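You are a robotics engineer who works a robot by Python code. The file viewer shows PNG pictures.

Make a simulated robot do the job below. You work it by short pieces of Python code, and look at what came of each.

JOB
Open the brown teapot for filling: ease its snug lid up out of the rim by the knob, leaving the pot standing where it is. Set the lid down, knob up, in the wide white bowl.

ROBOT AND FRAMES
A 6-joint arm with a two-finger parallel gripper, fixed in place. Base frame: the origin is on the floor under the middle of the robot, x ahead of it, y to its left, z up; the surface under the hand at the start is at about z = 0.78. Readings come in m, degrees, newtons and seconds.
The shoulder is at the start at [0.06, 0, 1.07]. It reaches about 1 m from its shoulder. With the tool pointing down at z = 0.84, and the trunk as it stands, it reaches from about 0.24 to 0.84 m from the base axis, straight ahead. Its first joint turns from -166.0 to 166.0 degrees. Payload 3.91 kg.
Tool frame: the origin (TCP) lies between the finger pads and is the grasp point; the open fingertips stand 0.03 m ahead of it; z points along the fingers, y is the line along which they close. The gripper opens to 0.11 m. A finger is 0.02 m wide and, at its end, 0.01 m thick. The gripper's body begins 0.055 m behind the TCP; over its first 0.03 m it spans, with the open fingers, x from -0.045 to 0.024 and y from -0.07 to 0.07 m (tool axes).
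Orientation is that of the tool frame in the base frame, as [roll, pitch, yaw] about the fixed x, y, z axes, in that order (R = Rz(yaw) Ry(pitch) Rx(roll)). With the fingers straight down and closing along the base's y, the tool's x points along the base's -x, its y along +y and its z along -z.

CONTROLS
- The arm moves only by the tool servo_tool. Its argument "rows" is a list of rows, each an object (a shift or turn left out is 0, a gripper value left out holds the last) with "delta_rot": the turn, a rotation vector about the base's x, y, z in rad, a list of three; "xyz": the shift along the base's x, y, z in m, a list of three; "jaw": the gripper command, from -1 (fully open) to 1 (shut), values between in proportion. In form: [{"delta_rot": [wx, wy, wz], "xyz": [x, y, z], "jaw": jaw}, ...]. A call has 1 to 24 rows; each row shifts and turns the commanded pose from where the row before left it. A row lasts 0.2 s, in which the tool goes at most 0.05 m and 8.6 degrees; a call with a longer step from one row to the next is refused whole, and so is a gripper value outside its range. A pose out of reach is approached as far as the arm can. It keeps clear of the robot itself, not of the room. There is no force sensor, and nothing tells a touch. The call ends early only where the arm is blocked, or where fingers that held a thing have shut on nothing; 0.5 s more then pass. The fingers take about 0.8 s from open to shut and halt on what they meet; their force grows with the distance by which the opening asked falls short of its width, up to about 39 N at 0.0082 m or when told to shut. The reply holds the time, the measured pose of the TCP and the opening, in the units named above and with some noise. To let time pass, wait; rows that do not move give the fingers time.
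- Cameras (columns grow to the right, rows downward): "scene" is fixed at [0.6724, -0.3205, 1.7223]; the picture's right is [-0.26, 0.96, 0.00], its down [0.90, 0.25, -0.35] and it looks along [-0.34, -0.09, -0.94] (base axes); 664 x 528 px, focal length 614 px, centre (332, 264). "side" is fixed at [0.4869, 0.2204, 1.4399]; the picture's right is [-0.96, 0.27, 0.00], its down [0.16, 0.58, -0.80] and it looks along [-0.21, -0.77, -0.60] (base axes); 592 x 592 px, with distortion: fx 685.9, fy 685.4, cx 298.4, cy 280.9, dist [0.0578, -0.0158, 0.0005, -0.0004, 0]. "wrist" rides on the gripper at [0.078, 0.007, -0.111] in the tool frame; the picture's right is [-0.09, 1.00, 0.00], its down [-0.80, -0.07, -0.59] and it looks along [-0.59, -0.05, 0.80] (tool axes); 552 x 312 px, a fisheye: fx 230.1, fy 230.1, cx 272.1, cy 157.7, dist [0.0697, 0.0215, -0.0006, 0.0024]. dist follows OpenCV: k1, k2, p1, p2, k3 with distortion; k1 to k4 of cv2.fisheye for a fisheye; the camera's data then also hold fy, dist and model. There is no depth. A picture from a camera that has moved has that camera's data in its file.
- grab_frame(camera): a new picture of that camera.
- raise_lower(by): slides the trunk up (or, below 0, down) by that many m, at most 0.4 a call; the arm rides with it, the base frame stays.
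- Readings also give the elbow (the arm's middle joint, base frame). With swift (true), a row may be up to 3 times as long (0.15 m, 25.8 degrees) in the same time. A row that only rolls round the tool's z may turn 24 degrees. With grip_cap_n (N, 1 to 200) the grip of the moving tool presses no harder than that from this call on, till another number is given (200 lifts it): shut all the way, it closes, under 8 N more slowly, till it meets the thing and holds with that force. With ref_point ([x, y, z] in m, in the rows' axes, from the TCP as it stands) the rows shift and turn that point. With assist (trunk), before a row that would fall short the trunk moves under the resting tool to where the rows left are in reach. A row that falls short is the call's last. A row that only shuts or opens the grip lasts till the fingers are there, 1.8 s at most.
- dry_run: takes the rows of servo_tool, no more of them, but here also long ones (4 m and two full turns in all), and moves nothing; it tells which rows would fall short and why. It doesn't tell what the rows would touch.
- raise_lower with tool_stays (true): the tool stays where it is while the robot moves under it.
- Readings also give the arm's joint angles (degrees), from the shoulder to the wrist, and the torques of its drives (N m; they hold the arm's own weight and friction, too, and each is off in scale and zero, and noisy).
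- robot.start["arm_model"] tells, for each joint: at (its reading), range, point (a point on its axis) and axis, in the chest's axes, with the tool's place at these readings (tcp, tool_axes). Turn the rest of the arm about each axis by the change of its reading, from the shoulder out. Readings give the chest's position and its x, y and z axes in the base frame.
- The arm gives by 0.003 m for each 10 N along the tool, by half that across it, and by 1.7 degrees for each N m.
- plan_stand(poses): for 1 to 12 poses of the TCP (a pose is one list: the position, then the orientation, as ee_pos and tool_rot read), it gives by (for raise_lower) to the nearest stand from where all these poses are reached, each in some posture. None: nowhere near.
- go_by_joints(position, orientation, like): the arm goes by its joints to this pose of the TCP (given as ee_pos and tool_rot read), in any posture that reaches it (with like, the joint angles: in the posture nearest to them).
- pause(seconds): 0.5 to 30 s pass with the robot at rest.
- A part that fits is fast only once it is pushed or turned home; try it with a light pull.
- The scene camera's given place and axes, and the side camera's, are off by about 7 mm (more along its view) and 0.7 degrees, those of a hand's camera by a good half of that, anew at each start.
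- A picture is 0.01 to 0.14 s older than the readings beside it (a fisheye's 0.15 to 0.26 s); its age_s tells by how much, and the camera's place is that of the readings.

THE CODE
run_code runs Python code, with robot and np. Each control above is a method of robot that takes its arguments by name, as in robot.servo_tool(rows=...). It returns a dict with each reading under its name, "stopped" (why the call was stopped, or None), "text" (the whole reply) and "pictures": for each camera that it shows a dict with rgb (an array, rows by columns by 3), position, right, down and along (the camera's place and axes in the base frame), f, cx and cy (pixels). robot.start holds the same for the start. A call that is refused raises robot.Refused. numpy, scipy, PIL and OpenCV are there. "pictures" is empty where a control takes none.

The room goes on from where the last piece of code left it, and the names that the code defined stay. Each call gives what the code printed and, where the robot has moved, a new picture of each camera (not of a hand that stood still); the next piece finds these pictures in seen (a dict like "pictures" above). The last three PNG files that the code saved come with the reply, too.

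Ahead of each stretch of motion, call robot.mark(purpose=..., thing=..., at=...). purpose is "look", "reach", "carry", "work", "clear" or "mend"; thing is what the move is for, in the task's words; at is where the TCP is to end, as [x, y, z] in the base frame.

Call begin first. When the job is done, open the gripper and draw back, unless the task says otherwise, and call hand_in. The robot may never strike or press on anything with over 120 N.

Request:
begin()

```text
The code runs in /workdir/runs/start0.
time_s: 0.0
ee_pos: [0.3337, -0.3971, 1.0415]
tool_rot: [180.0, 0.0, 179.9]
grip_width: 0.1101
joint angles: [47.6, 31.7, 0.0, 86.6, 0.0, 61.7, -47.5]
joint torques: [0.24, -17.06, -1.05, -7.6, -0.73, -0.06, 0.01]
elbow: [0.1818, -0.1366, 1.4633]
trunk travel left (down, up): [-0.485, 0.055]
chest position: [0.0012, -0.0026, 1.0703]
chest axes: [[1.0, -0.0004, -0.0005], [0.0004, 1.0, 0.0013], [0.0005, -0.0013, 1.0]]
at 0 s; pictures: scene, wrist, side
```

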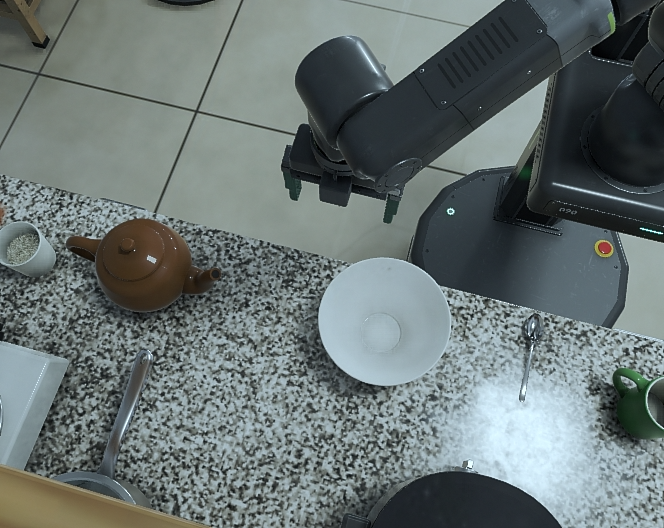

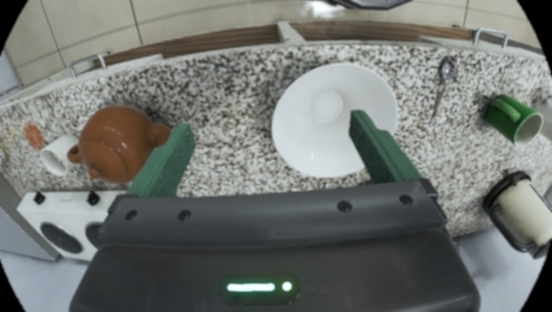

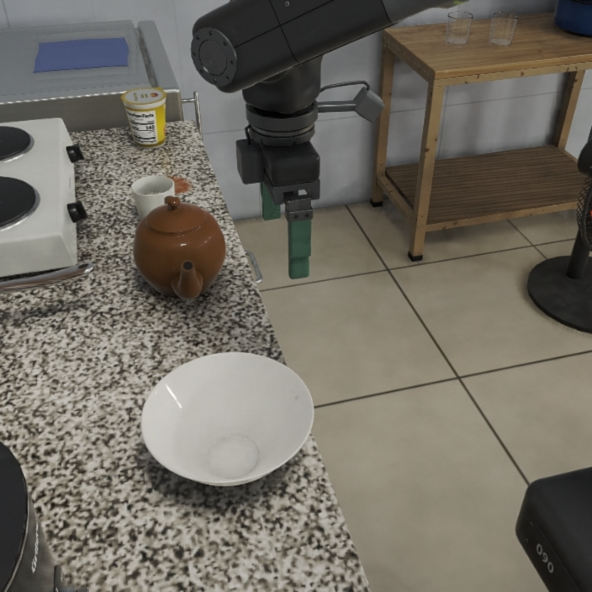

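```python
import cv2, json
from PIL import Image
S=robot.start
print({k:v for k,v in S.items() if k not in('pictures',)})
for n,p in S['pictures'].items():
    print(n,{k:v for k,v in p.items() if k!='rgb'})
def crop(p,box,s,name,grid=10):
    x0,y0,x1,y1=box
    im=np.array(Image.fromarray(p['rgb'] if isinstance(p,dict) else p).crop(box).resize(((x1-x0)*s,(y1-y0)*s),Image.BICUBIC))
    im=np.ascontiguousarray(im)
    if grid:
        for x in range((x0//grid+1)*grid,x1,grid):
            X=int((x-x0+.5)*s); cv2.line(im,(X,0),(X,8),(255,255,0),1); cv2.putText(im,str(x),(X-12,20),0,.35,(255,255,0),1)
        for y in range((y0//grid+1)*grid,y1,grid):
            Y=int((y-y0+.5)*s); cv2.line(im,(0,Y),(8,Y),(255,255,0),1); cv2.putText(im,str(y),(10,Y+4),0,.35,(255,255,0),1)
    Image.fromarray(im).save(name)
crop(S['pictures']['scene'],(55,200,235,330),6,'a.png')
crop(S['pictures']['side'],(115,180,245,315),7,'b.png')
crop(S['pictures']['wrist'],(50,85,200,205),6,'c.png')
```

```text
{'stopped': None, 'text': 'time_s: 0.0\nee_pos: [0.3337, -0.3971, 1.0415]\ntool_rot: [180.0, 0.0, 179.9]\ngrip_width: 0.1101\njoint angles: [47.6, 31.7, 0.0, 86.6, 0.0, 61.7, -47.5]\njoint torques: [0.24, -17.06, -1.05, -7.6, -0.73, -0.06, 0.01]\nelbow: [0.1818, -0.1366, 1.4633]\ntrunk travel left (down, up): [-0.485, 0.055]\nchest position: [0.0012, -0.0026, 1.0703]\nchest axes: [[1.0, -0.0004, -0.0005], [0.0004, 1.0, 0.0013], [0.0005, -0.0013, 1.0]]', 'time_s': 0.0, 'ee_pos': [0.3337, -0.3971, 1.0415], 'tool_rot': [180.0, 0.0, 179.9], 'grip_width': 0.1101, 'joint angles': [47.6, 31.7, 0.0, 86.6, 0.0, 61.7, -47.5], 'joint torques': [0.24, -17.06, -1.05, -7.6, -0.73, -0.06, 0.01], 'elbow': [0.1818, -0.1366, 1.4633], 'trunk travel left (down, up)': [-0.485, 0.055], 'chest position': [0.0012, -0.0026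, 1.0703], 'chest axes': [[1.0, -0.0004, -0.0005], [0.0004, 1.0, 0.0013], [0.0005, -0.0013, 1.0]], 'arm_model': {'at': [47.56, 31.68, 0.0, 86.62, -0.02, 61.69, -47.53], 'range': [[-164.0, 164.0], [-84.0, 118.0], [0.0, 0.0], [2.0, 152.0], [-164.0, 164.0], [-115.0, 115.0], [-172.0, 172.0]], 'point': [[0.0595, 0.0011, -0.1799], [0.0595, 0.0013, 0.0001], [0.1051, -0.0485, 0.11], [0.183, -0.1334, 0.3926], [0.2355, -0.1909, 0.294], [0.3329, -0.3941, 0.1783], [0.333, -0.3942, 0.1083]], 'axis': [[0.0005, -0.0013, -1.0], [0.738, 0.6748, -0.0005], [0.0, 0.0, 0.0], [0.738, 0.6748, -0.0005], [0.5944, -0.6503, -0.473], [0.7379, 0.6749, -0.0007], [0.0004, -0.0015, -1.0]], 'slides': [False, False, False, False, False, False, False], 'tcp': [0.333, -0.3944, -0.0267], 'tool_axes': [[-1.0, 0.0003, -0.0004], [0.0003, 1.0, -0.0015], [0.0004, -0.0015, -1.0]]}}
scene {'position': array([ 0.6724, -0.3205,  1.7223]), 'right': array([-0.2631,  0.9648,  0.    ]), 'down': array([ 0.9021,  0.246 , -0.3546]), 'along': array([-0.3421, -0.0933, -0.935 ]), 'f': 614.1, 'cx': 332.0, 'cy': 264.0, 'age_s': 0.078}
wrist {'position': array([ 0.2571, -0.3907,  1.1524]), 'right': array([8.790e-02, 9.962e-01, 9.000e-04]), 'down': array([ 0.8011, -0.0712,  0.5944]), 'along': array([ 0.5921, -0.0515, -0.8042]), 'f': 230.1, 'cx': 272.1, 'cy': 157.7, 'fy': 230.1, 'dist': array([ 0.0697,  0.0215, -0.0006,  0.0024]), 'model': 'fisheye', 'age_s': 0.23}
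side {'position': array([0.4869, 0.2204, 1.4399]), 'right': array([-0.9638,  0.2667,  0.    ]), 'down': array([ 0.16  ,  0.5782, -0.8001]), 'along': array([-0.2134, -0.7711, -0.5999]), 'f': 685.9, 'cx': 298.4, 'cy': 280.9, 'fy': 685.4, 'dist': array([ 0.0578, -0.0158,  0.0005, -0.0004,  0.    ]), 'model': 'radial', 'age_s': 0.076}
at 0 s; pictures: a.png, b.png, c.png
```

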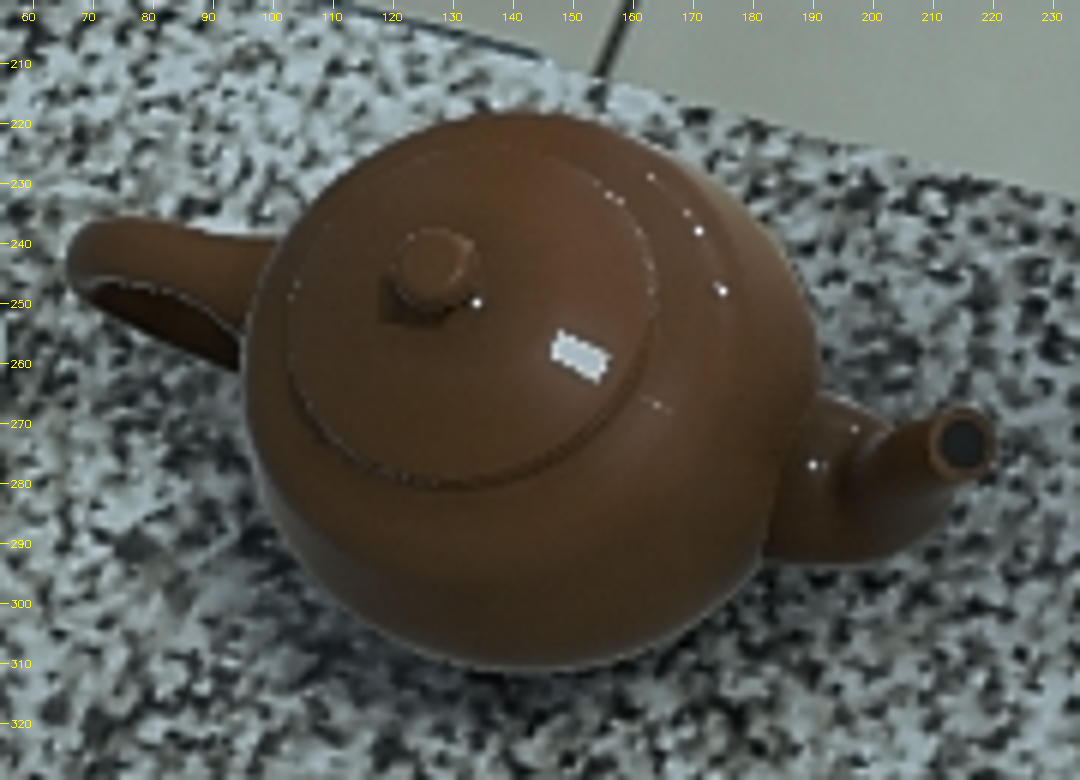

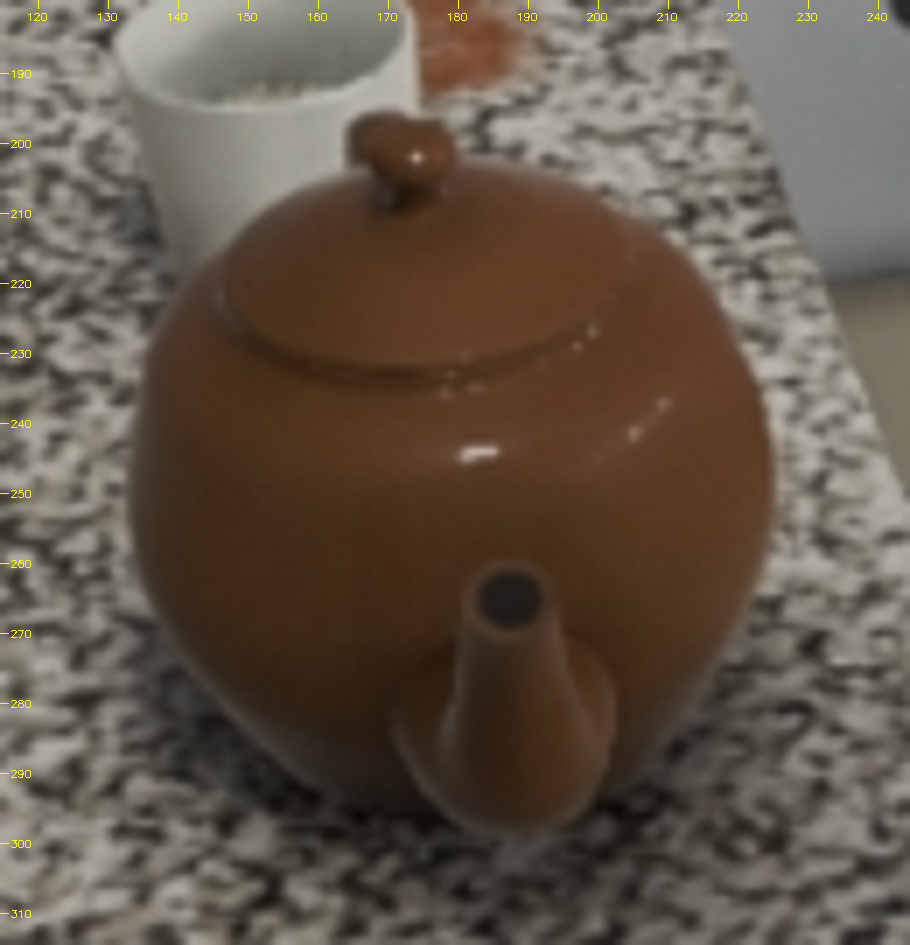

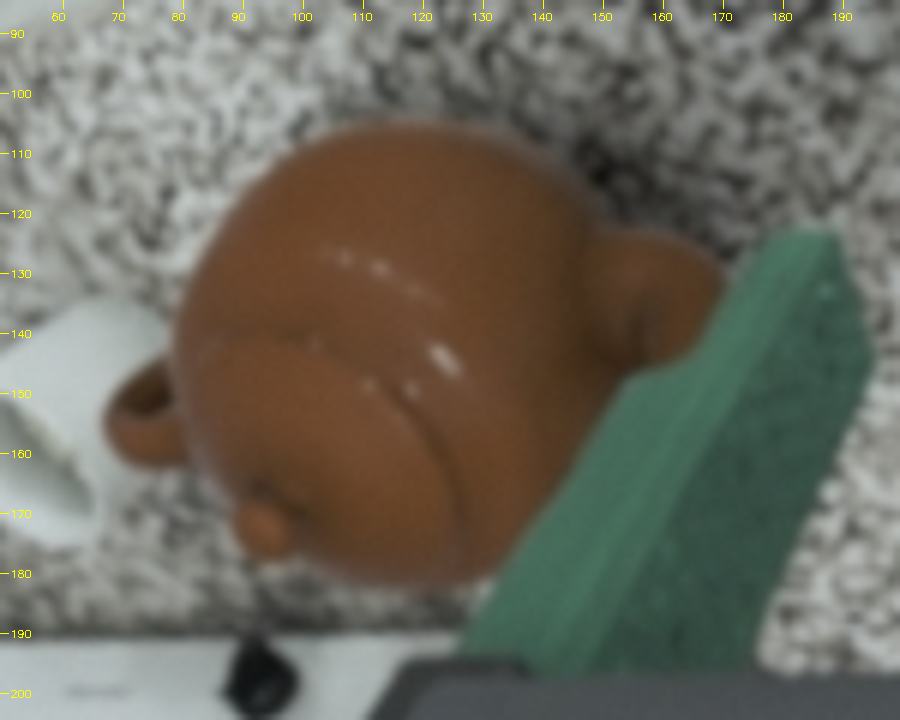

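```python
from scipy.spatial.transform import Rotation as Rot
from scipy.optimize import least_squares
def camR(p):
    R=np.array([p['right'],p['down'],p['along']],float)
    u,_,v=np.linalg.svd(R); return u@v
def K(p): return np.array([[p['f'],0,p['cx']],[0,p.get('fy',p['f']),p['cy']],[0,0,1.]])
def proj(p,X):
    X=np.atleast_2d(np.array(X,float)); c=(X-p['position'])@camR(p).T
    m=p.get('model')
    if m=='fisheye':
        r=np.hypot(c[:,0],c[:,1]); th=np.arctan2(r,c[:,2]); k=p['dist']
        td=th*(1+k[0]*th**2+k[1]*th**4+k[2]*th**6+k[3]*th**8)
        xy=c[:,:2]*(td/np.maximum(r,1e-9))[:,None]
        return xy*[p['f'],p['fy']]+[p['cx'],p['cy']]
    d=np.array(p['dist'],float) if m else np.zeros(5)
    return cv2.projectPoints(c,np.zeros(3),np.zeros(3),K(p),d)[0][:,0]
def ray(p,uv):
    uv=np.array(uv,float).reshape(1,1,2); m=p.get('model')
    if m=='fisheye': n=cv2.fisheye.undistortPoints(uv,K(p),np.array(p['dist'],float))[0,0]
    else: n=cv2.undistortPoints(uv,K(p),np.array(p['dist'],float) if m else np.zeros(5))[0,0]
    d=camR(p).T@np.array([n[0],n[1],1]); return np.array(p['position']),d/np.linalg.norm(d)
def tri(*obs):
    A=np.zeros((3,3));b=np.zeros(3);rs=[ray(p,uv) for p,uv in obs]
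    for o,d in rs:
        M=np.eye(3)-np.outer(d,d);A+=M;b+=M@o
    X=np.linalg.solve(A,b)
    return X.round(4),[round(float(np.linalg.norm(np.cross(X-o,d))),4) for o,d in rs]
def onz(p,uv,z):
    o,d=ray(p,uv); return o+d*(z-o[2])/d[2]
P=S['pictures'];sc,sd,wr=P['scene'],P['side'],P['wrist']
print('knob',tri((sc,(127,244.3)),(sd,(173.8,201.5))),tri((sc,(127,244.3)),(sd,(173.8,201.5)),(wr,(93.3,173))))
print('spout',tri((sc,(215,273.3)),(sd,(187.5,265))))
crop(sc,(270,130,420,235),7,'a.png')
crop(sd,(230,150,340,290),7,'b.png')
crop(wr,(110,50,450,230),3,'c.png',20)
t=np.array(S['ee_pos'])
for s in(-1,1):
  for dx in (-.01,.01):
    for w in (.055,.065):
      X=t+[dx,s*w,-.03]; print(s,dx,w,[proj(p,X)[0].round(1) for p in(sc,sd,wr)])
```

```text
knob (array([ 0.4274, -0.6878,  0.9203]), [0.0009, 0.0009]) (array([ 0.4288, -0.6849,  0.9234]), [0.0019, 0.0016, 0.0016])
spout (array([ 0.4276, -0.5619,  0.8909]), [0.0012, 0.0012])
-1 -0.01 0.055 [array([304.8, 190.8]), array([279.7, 219.8]), array([193.3, 120.7])]
-1 -0.01 0.065 [array([297.4, 189. ]), array([277.6, 215.6]), array([180.5, 122.2])]
-1 0.01 0.055 [array([300.5, 204.2]), array([263.2, 222.2]), array([200.4, 144.3])]
-1 0.01 0.065 [array([293. , 202.4]), array([261.3, 217.9]), array([188.2, 145.4])]
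1 -0.01 0.055 [array([387.4, 211. ]), array([305.3, 272.8]), array([351.4, 108.1])]
1 -0.01 0.065 [array([395. , 212.9]), array([307.9, 278.2]), array([365.2, 107.5])]
1 0.01 0.055 [array([383.7, 224.8]), array([287. , 275.8]), array([348.9, 133.2])]
1 0.01 0.065 [array([391.4, 226.7]), array([289.4, 281.3]), array([361.9, 132.4])]
at 0 s; pictures: a.png, b.png, c.png
```

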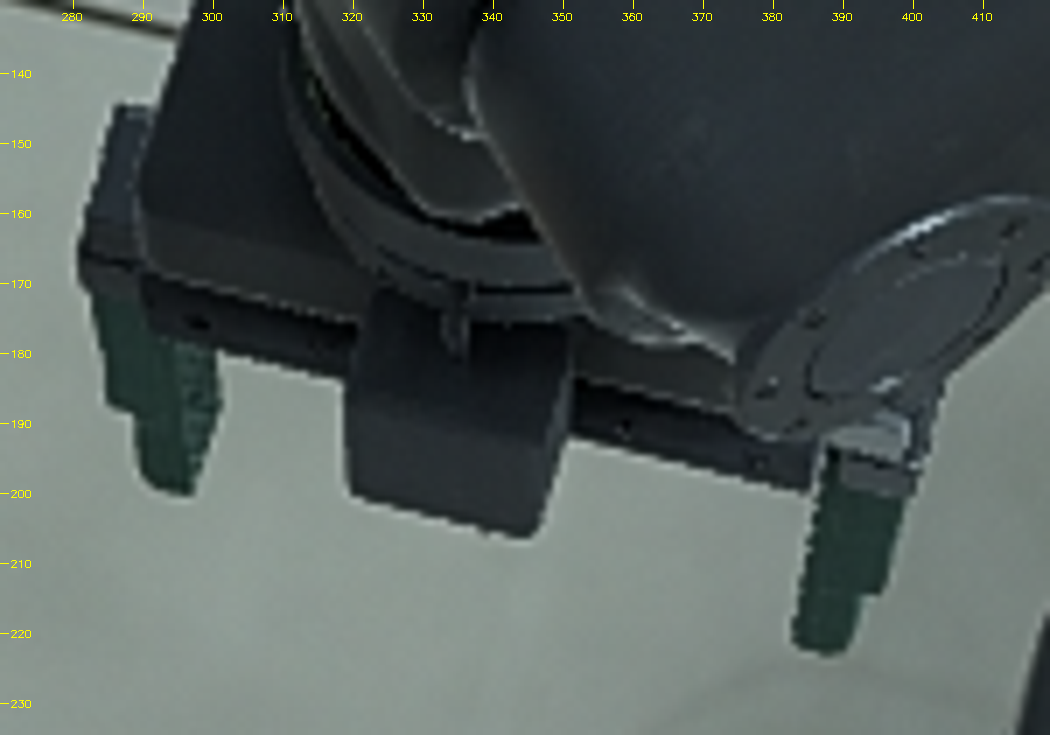

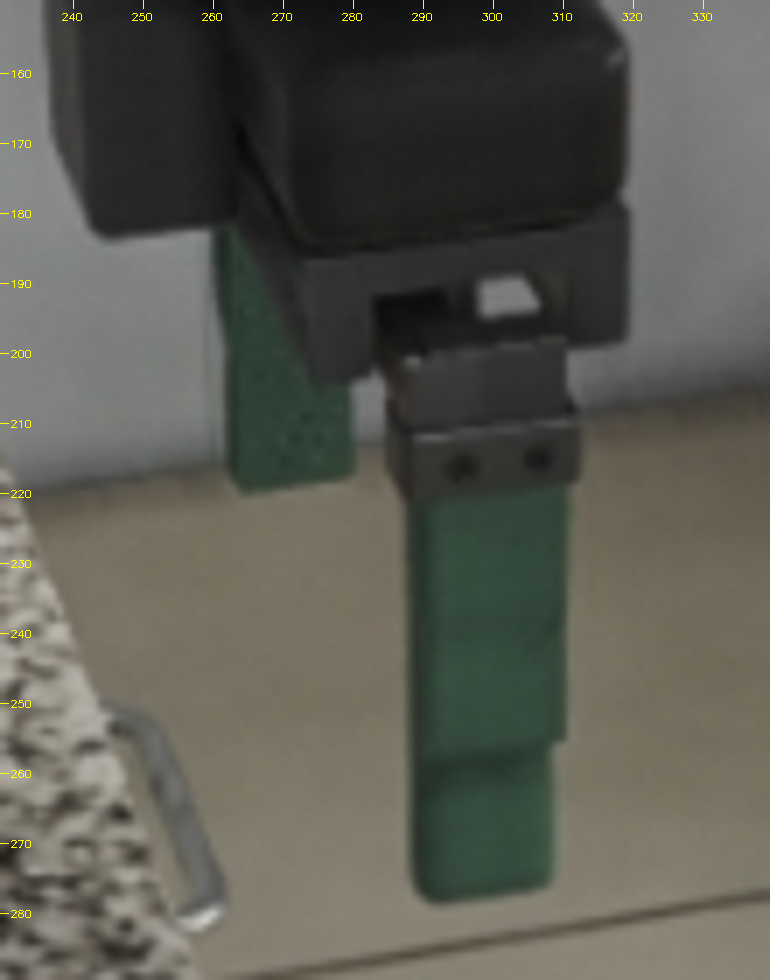

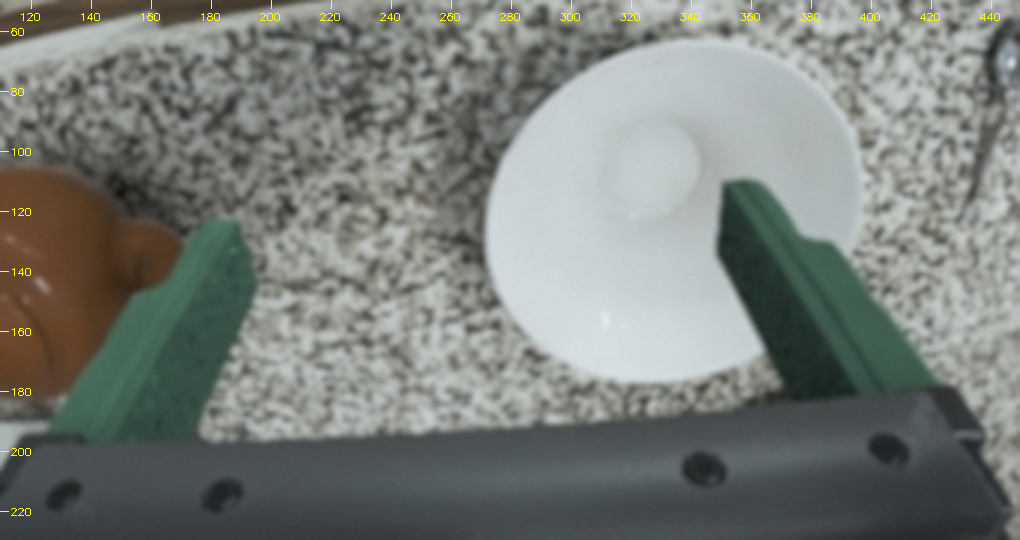

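```python
def avg(cam,n=6):
    ps=[robot.grab_frame(camera=cam)['pictures'][cam] for _ in range(n)]
    p=dict(ps[0]); p['rgb']=np.mean([q['rgb'] for q in ps],0).round().astype(np.uint8)
    for k in('position','right','down','along'): p[k]=np.mean([q[k] for q in ps],0)
    return p
sc,sd,wr=avg('scene'),avg('side'),avg('wrist')
def ortho(p,z,x0=.3,x1=.7,y0=-.95,y1=.15,r=.0015):
    xs=np.arange(x0,x1,r);ys=np.arange(y0,y1,r)
    X,Y=np.meshgrid(xs,ys,indexing='ij')
    uv=proj(p,np.c_[X.ravel(),Y.ravel(),np.full(X.size,z)]).reshape(*X.shape,2).astype(np.float32)
    return cv2.remap(p['rgb'],uv[...,0],uv[...,1],cv2.INTER_CUBIC),uv
O=[ortho(p,.78) for p in(sc,sd,wr)]
Image.fromarray(np.vstack([o[0] for o in O])).save('a.png')
crop(sc,(305,245,465,400),6,'b.png')
crop(sd,(130,340,325,500),5,'c.png')
```

```text
at 0 s; pictures: a.png, b.png, c.png
```

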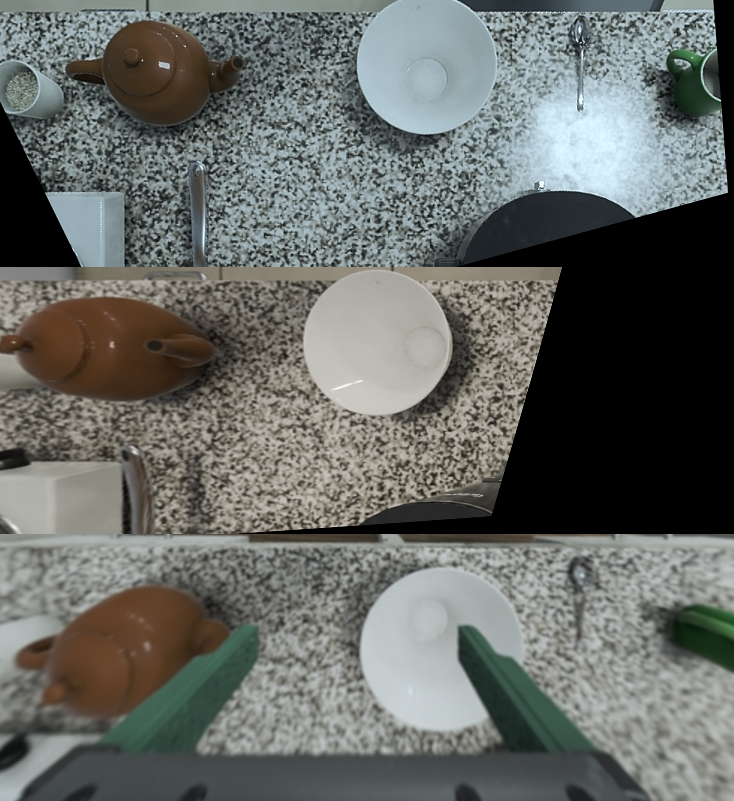

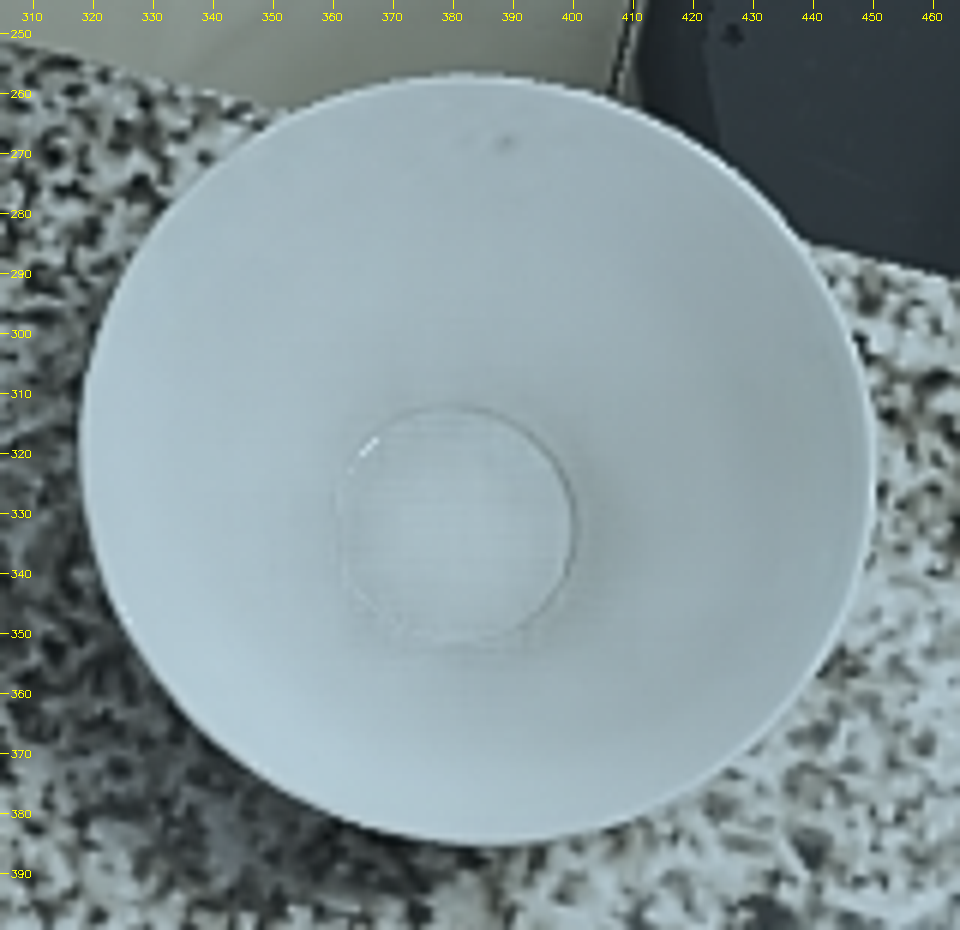

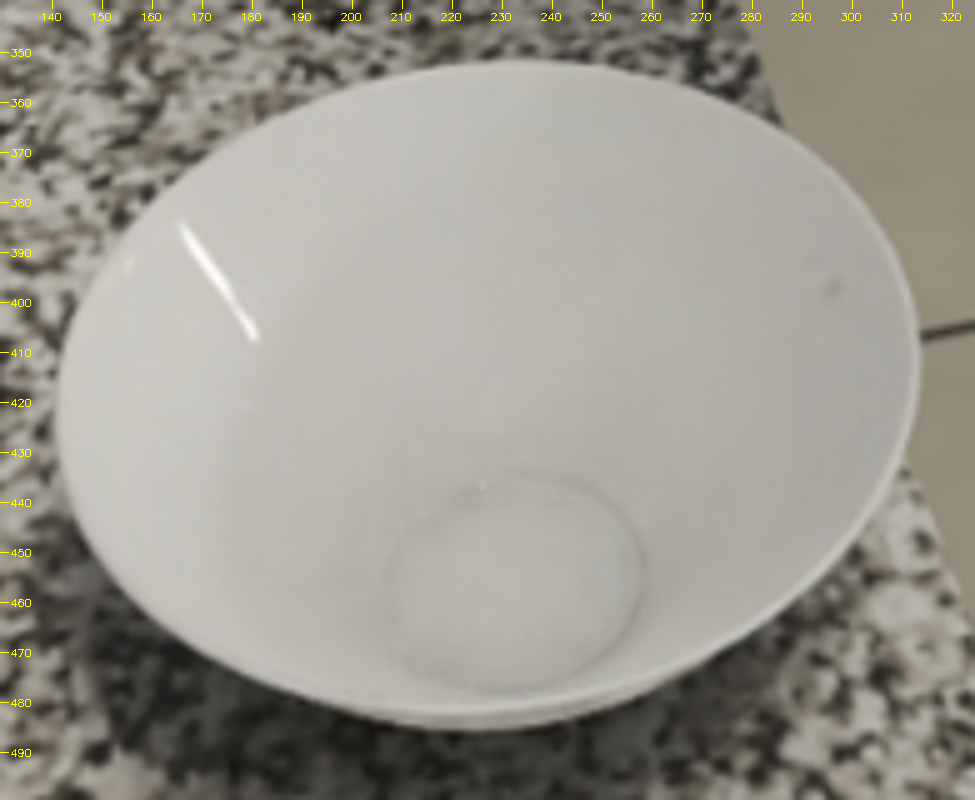

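```python
def gray(im,s=0.8):
    g=cv2.cvtColor(im,cv2.COLOR_RGB2GRAY).astype(np.float32)
    return cv2.GaussianBlur(g,(0,0),s)-cv2.GaussianBlur(g,(0,0),6)
def match(Oa,Ob,h=14,sr=12,step=20,th=.72,sa=1.0):
    ga,gb=gray(Oa[0],sa),gray(Ob[0]);out={}
    for i in range(h+sr,ga.shape[0]-h-sr-1,step):
        for j in range(h+sr,ga.shape[1]-h-sr-1,step):
            t=ga[i-h:i+h+1,j-h:j+h+1]
            if min(t[a:a+10,b:b+10].std() for a in(0,10,19) for b in (0,10,19))<6: continue
            r=cv2.matchTemplate(gb[i-h-sr:i+h+sr+1,j-h-sr:j+h+sr+1],t,cv2.TM_CCOEFF_NORMED)
            a,b=np.unravel_index(r.argmax(),r.shape)
            if r[a,b]<th or a in(0,2*sr) or b in(0,2*sr): continue
            da=.5*(r[a-1,b]-r[a+1,b])/(r[a-1,b]-2*r[a,b]+r[a+1,b]);db=.5*(r[a,b-1]-r[a,b+1])/(r[a,b-1]-2*r[a,b]+r[a,b+1])
            ii,jj=i+a+da-sr,j+b+db-sr
            from scipy.ndimage import map_coordinates as mc
            out[(i,j)]=(Oa[1][i,j].astype(float),np.array([mc(Ob[1][...,k],[[ii],[jj]],order=1)[0] for k in(0,1)],float),ii-i,jj-j,r[a,b])
    return out
m1=match(O[0],O[1]);m2=match(O[0],O[2],sa=1.5)
for m in(m1,m2):
    d=np.array([v[2:] for v in m.values()]);print(len(m),d.mean(0),d.std(0))
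def toolR(r): return Rot.from_euler('xyz',r['tool_rot'],degrees=True).as_matrix()
def adj(p,x):
    q=dict(p);R=camR(p)
    q['position']=np.array(p['position'])+R.T@x[:3]
    R2=Rot.from_rotvec(x[3:6]).as_matrix()@R
    q['right'],q['down'],q['along']=R2;return q
def rays(p,uv):
    uv=np.array(uv,float).reshape(-1,1,2); m=p.get('model')
    if m=='fisheye': n=cv2.fisheye.undistortPoints(uv,K(p),np.array(p['dist'],float))[:,0]
    else: n=cv2.undistortPoints(uv,K(p),np.array(p['dist'],float) if m else np.zeros(5))[:,0]
    return np.c_[n,np.ones(len(n))]@camR(p)
def onzs(p,uv,z):
    d=rays(p,uv);o=np.array(p['position']);return o+d*((z-o[2])/d[:,2])[:,None]
t0=np.array(S['ee_pos'])
anch=[(0,sc,t0+[.01,-.055,-.03],(297.5,200.6)),(0,sc,t0+[.01,-.065,-.03],(289.7,199)),(0,sc,t0+[.01,.055,-.03],(382.5,222.3)),(0,sc,t0+[.01,.065,-.03],(390.3,224)),
(1,sd,t0+[.01,-.055,-.03],(262.7,220.2)),(1,sd,t0+[-.01,-.055,-.03],(280,217.7)),(1,sd,t0+[.01,.065,-.03],(290,279)),(1,sd,t0+[-.01,.065,-.03],(308.4,276.2)),
(2,wr,t0+[-.01,-.055,-.03],(189,122)),(2,wr,t0+[.01,-.055,-.03],(196,145)),(2,wr,t0+[-.01,.055,-.03],(351,109.3)),(2,wr,t0+[.01,.055,-.03],(348.5,134))]
pairs=[(0,sc,1,sd,m1),(0,sc,2,wr,m2)]
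pts=[[(0,sc,(127,244.3)),(1,sd,(173.8,201.5)),(2,wr,(93.3,173))],[(0,sc,(215,273.3)),(1,sd,(187.5,265))],[(0,sc,(388.5,268.3)),(1,sd,(296.3,397.3))]]
def res(x):
    c=[x[0:6],x[6:12],x[12:18]];z=x[18];r=[]
    for i,s in enumerate((1,1,.55)):
        r+=list(c[i][:3]/(np.array([.004,.004,.007])*s))+list(c[i][3:]/(np.radians(.45)*s))
    r.append((z-.78)/.005)
    for i,p,X,uv in anch: r+=list((proj(adj(p,c[i]),X)[0]-uv)/.8)
    for i,p,j,q,m in pairs:
        a=np.array([v[0] for v in m.values()]);b=np.array([v[1] for v in m.values()])
        r+=list(((proj(adj(q,c[j]),onzs(adj(p,c[i]),a,z))-b)/.5).ravel())
    for k,ob in enumerate(pts):
        X=x[19+3*k:22+3*k]
        for i,p,uv in ob: r+=list((proj(adj(p,c[i]),X)[0]-uv)/.7)
    return np.array(r)
def solve():
    x0=np.r_[np.zeros(18),.78,np.concatenate([tri(*[(p,uv) for i,p,uv in ob])[0] for ob in pts])]
    f=least_squares(res,x0,loss='soft_l1',x_scale=.003,f_scale=2)
    np.set_printoptions(precision=4,suppress=True)
    sdv=np.sqrt(np.diag(np.linalg.inv(f.jac.T@f.jac)))
    print(f.x[:18].reshape(3,6),f.x[18],f.x[19:].reshape(-1,3),sdv[18:],np.sqrt(np.mean(f.fun**2)),f.fun[19:19+2*len(anch)].round(1),sep='\n')
    return f.x
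cal=solve()
```

```text
123 [1.05060118 3.87850076 0.93627752] [0.29785173 0.9771911  0.06879879]
103 [1.77283488 0.10001568 0.9008016 ] [0.6498961  1.49994419 0.07551507]
[[ 0.0005 -0.003   0.0143  0.0074 -0.0027 -0.0002]
 [-0.0001  0.0035  0.011  -0.0022  0.0012 -0.0008]
 [ 0.0011 -0.0009  0.0025 -0.0021 -0.0049 -0.0002]]
0.7797297556278714
[[ 0.4288 -0.6775  0.9231]
 [ 0.4288 -0.5549  0.8933]
 [ 0.3409 -0.3205  0.8501]]
[0.0012 0.0011 0.0017 0.0013 0.001  0.0015 0.0018 0.0009 0.0011 0.0018]
0.2682434516144491
[ 0.4  0.4  0.6  0.1  0.1 -0.5  0.2 -0.2  1.1 -0.3  0.4 -0.2  0.3  0.5
  0.7  0.1  0.6 -0.   1.   1.1 -1.3 -0.3 -1.4  0.7]
at 0 s; pictures: none, as the robot has not moved
```

```python
def cams(): return adj(sc,cal[:6]),adj(sd,cal[6:12]),adj(wr,cal[12:18])
A,B,C=cams()
def circ(c,r,n=360):
    a=np.linspace(0,2*np.pi,n);return np.array(c)+np.c_[r*np.cos(a),r*np.sin(a),0*a]
def fitcirc(obs,x0):
    def r(x): return np.concatenate([np.linalg.norm(onzs(p,uv,x[2])[:,:2]-x[:2],axis=1)-x[3] for p,uv in obs])
    f=least_squares(r,x0);return f.x,np.abs(f.fun).max()
def un(pts,x0,y0,s): return np.array(pts,float)/s+[x0-.5,y0-.5]
rimA=un([(470,73),(79,440),(875,470),(480,845),(200,178),(720,150),(800,236),(250,768),(760,735)],305,245,6)
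rimB=un([(520,59),(56,400),(920,350),(200,163),(780,127),(120,570),(850,548),(250,668)],130,340,5)
botA=un([(450,407),(576,525),(335,525),(460,645),(540,443),(368,447),(545,605)],305,245,6)
botB=un([(530,472),(645,570),(392,590),(510,690),(610,500),(610,655),(430,503)],130,340,5)
lidA=un([(290,330),(440,483),(655,290),(620,200),(480,143),(350,195),(585,430),(340,445)],55,200,6)
lidB=un([(222,285),(400,368),(625,245),(300,352),(550,335)],115,180,7)
lidC=un([(270,337),(420,410),(462,510),(350,360)],50,85,6)
def geo():
    print('rim',fitcirc([(A,rimA),(B,rimB)],[.42,-.3,.86,.1]))
    print('bot',fitcirc([(A,botA),(B,botB)],[.42,-.3,.79,.03]))
    print('lid',fitcirc([(A,lidA),(B,lidB),(C,lidC)],[.42,-.68,.9,.04]))
geo()
def ce(p,g=.6):
    return (255*(p['rgb']/255.)**g).astype(np.uint8)
crop(ce(sd),(140,185,210,240),14,'a.png',5)
crop(ce(sc),(100,220,170,285),13,'b.png',5)
crop(ce(wr),(70,135,135,190),13,'c.png',5)
```

```text
rim (array([ 0.4214, -0.3089,  0.865 ,  0.0942]), np.float64(0.0014098788060829537))
bot (array([ 0.4214, -0.3083,  0.7892,  0.0308]), np.float64(0.0025159501423033873))
lid (array([ 0.4288, -0.6763,  0.8979,  0.0431]), np.float64(0.004146032608648154))
at 0 s; pictures: a.png, b.png, c.png
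```

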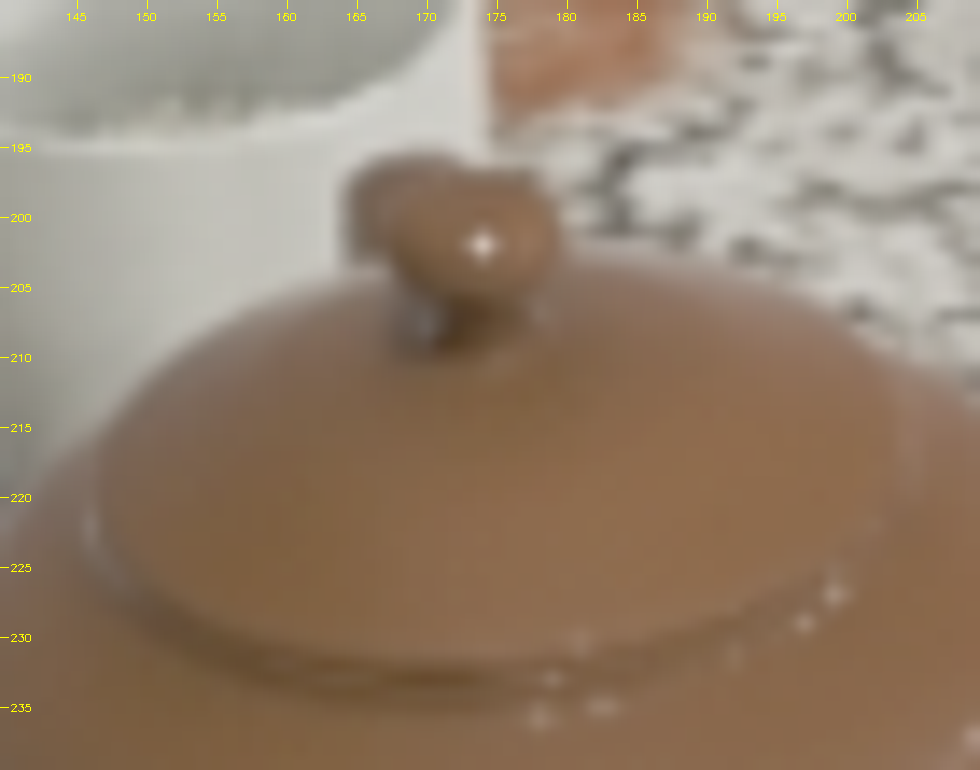

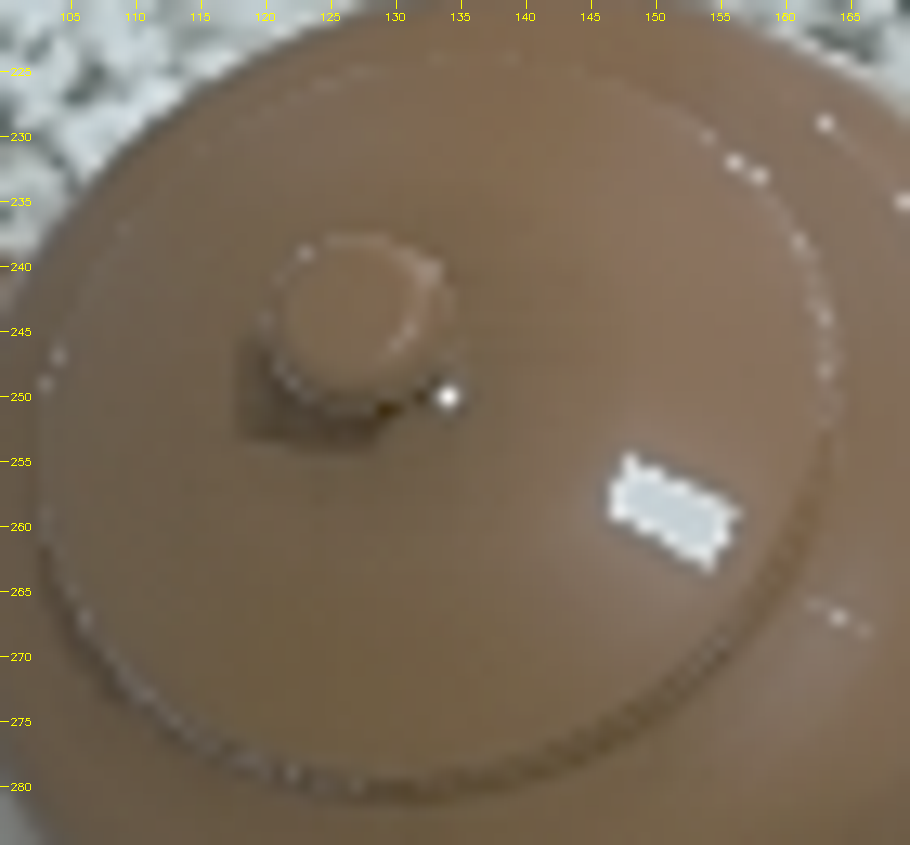

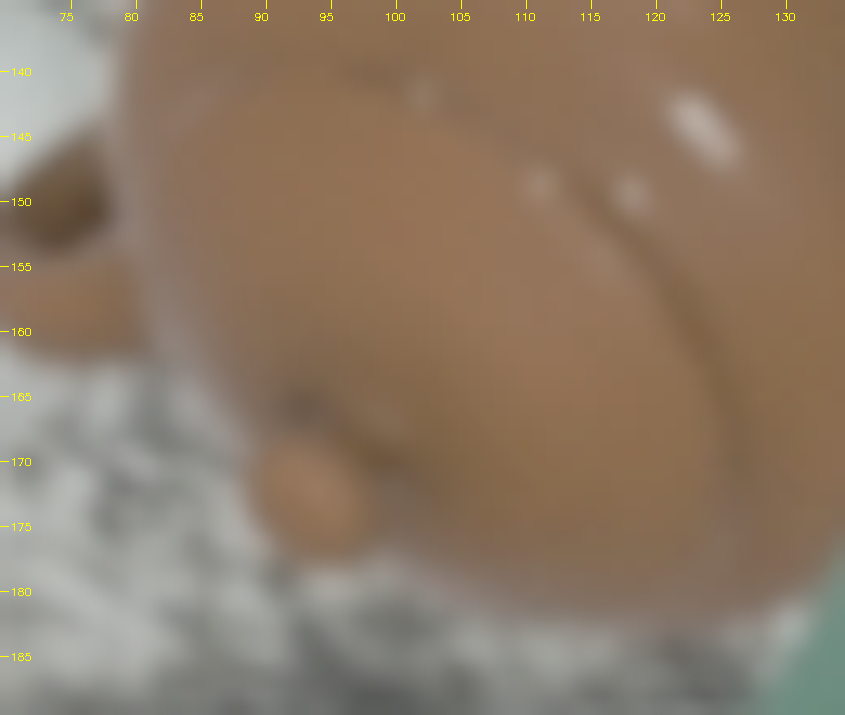

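```python
W=[t0,[.4288,-.6775,.985],[.4288,-.6775,.944],[.4288,-.6775,1.0],[.4214,-.3087,.98],[.4214,-.3087,.845]]
r=robot.dry_run(rows=[{'xyz':list(map(float,np.array(b)-a))} for a,b in zip(W,W[1:])]);print(r['text'])
for z in(.905,.91,.912,.915,.92,.925,.93): print(z,[proj(p,[.4288,-.6775,z])[0].round(1) for p in(A,B,C)])
```

```text
every row is in reach
0.905 [array([131.1, 249. ]), array([174.9, 212.2]), array([ 99.4, 165.6])]
0.91 [array([130. , 247.7]), array([174.6, 209.2]), array([ 97.8, 167.6])]
0.912 [array([129.5, 247.2]), array([174.4, 208. ]), array([ 97.1, 168.4])]
0.915 [array([128.9, 246.4]), array([174.2, 206.3]), array([ 96.1, 169.6])]
0.92 [array([127.8, 245. ]), array([173.8, 203.3]), array([ 94.4, 171.6])]
0.925 [array([126.7, 243.7]), array([173.4, 200.3]), array([ 92.7, 173.7])]
0.93 [array([125.5, 242.3]), array([173. , 197.3]), array([ 90.9, 175.8])]
at 0 s; pictures: scene, wrist, side
```

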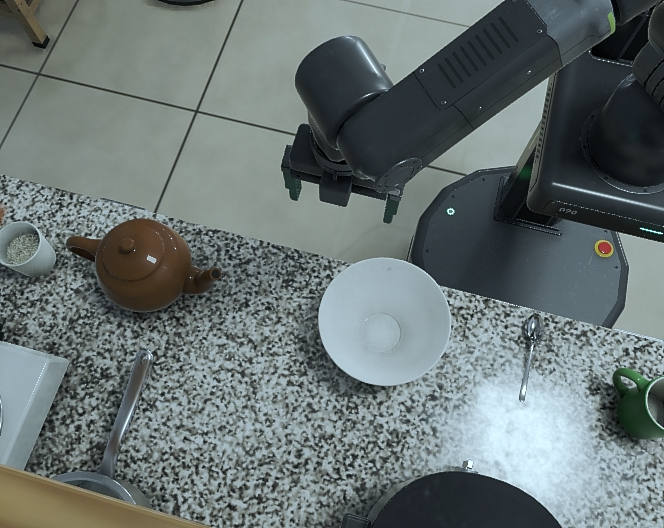

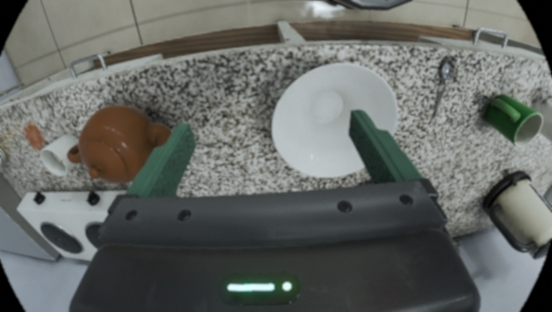

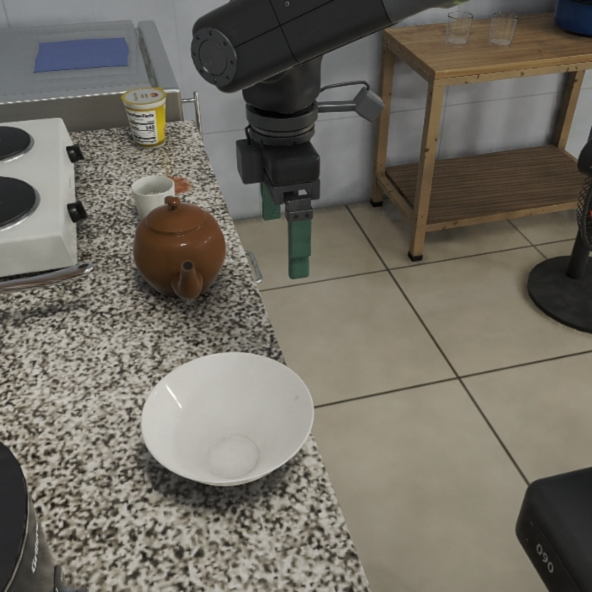

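```python
last=S
def jaw(w): return float(1-2*w/.11)
def ease(n): 
    s=np.arange(1,n+1)/n; return (1-np.cos(np.pi*s))/2
def bez(ctrl,s):
    c=np.array(ctrl,float)
    while len(c)>1: c=c[:-1]*(1-s)+c[1:]*s
    return c[0]
def move(ctrl,n,j=None,j0=None,rot=(0,0,0),**kw):
    global last
    p=np.array(last['ee_pos']);ctrl=[p]+list(ctrl);rows=[];s0=0
    for s in ease(n):
        q=bez(ctrl,s);row={'xyz':[float(v) for v in q-p],'delta_rot':[float(v*(s-s0)) for v in rot]}
        if j is not None: row['jaw']=float(j if j0 is None else j0+(j-j0)*s)
        rows.append(row);p=q;s0=s
    last=robot.servo_tool(rows=rows,**kw);print(last['text']);return last
robot.mark(purpose='reach',thing='knob of the teapot lid',at=[.4288,-.6775,.944])
move([[.4288,-.6775,1.03],[.4288,-.6775,.978]],14,j=jaw(.046),j0=-1);
```

```text
time_s: 3.8
ee_pos: [0.4289, -0.6775, 0.9802]
tool_rot: [-180.0, -0.2, -179.9]
grip_width: 0.0459
joint angles: [56.5, 75.4, 0.0, 13.2, -0.3, 91.4, -56.6]
joint torques: [0.37, -30.15, -0.87, -9.67, -0.85, 0.03, 0.01]
elbow: [0.284, -0.3384, 1.2276]
joints allow a turn about the tool's z of: [220.0, -110.0]
trunk travel left (down, up): [-0.485, 0.055]
chest position: [0.0002, -0.0011, 1.0692]
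chest axes: [[1.0, 0.0, -0.0009], [0.0, 1.0, 0.0024], [0.0009, -0.0024, 1.0]]
at 4 s; pictures: scene, wrist, side
```

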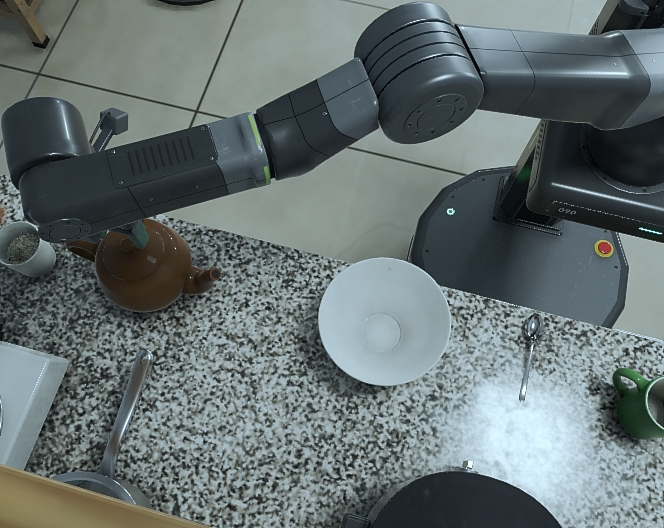

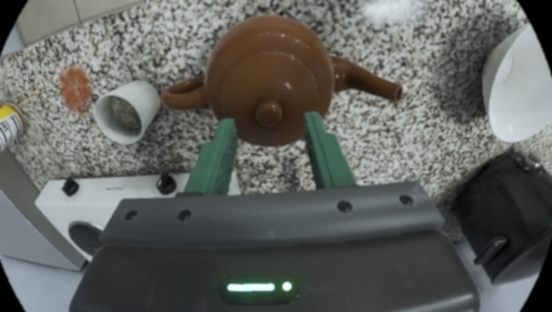

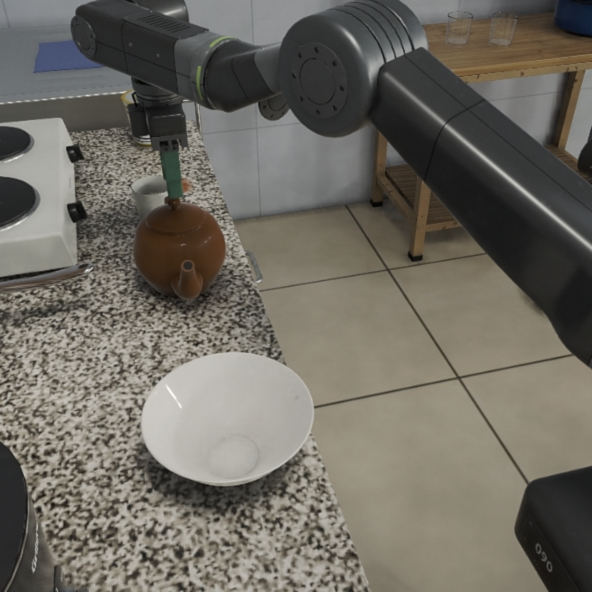

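```python
sc1,sd1,wr1=avg('scene'),avg('side'),avg('wrist');L1=last
A1,B1,C1=adj(sc1,cal[:6]),adj(sd1,cal[6:12]),adj(wr1,cal[12:18])
def tips(r):
    t=np.array(r['ee_pos']);R=toolR(r);w=r['grip_width']/2
    return np.array([t+R@[dx,s*(w+e),.03] for s in(-1,1) for dx in(-.01,.01) for e in(0,.01)])
def over(p,box,s,name,X,g=.65,grid=10):
    crop(ce(p,g),box,s,name,grid);im=np.array(Image.open(name))
    for u in proj(p,X): cv2.circle(im,tuple(((u-box[:2]+.5)*s).round().astype(int).tolist()),2,(255,0,255),-1)
    Image.fromarray(im).save(name)
X=np.vstack([tips(last),[[.4288,-.6775,.9231]],circ([.4288,-.6775,.9231],.0095,13),circ([.4288,-.677,.898],.042,25)])
over(C1,(195,10,345,160),7,'a.png',X)
over(B1,(135,150,215,240),11,'b.png',X)
over(A1,(95,210,175,290),11,'c.png',X)
```

```text
at 4 s; pictures: a.png, b.png, c.png
```

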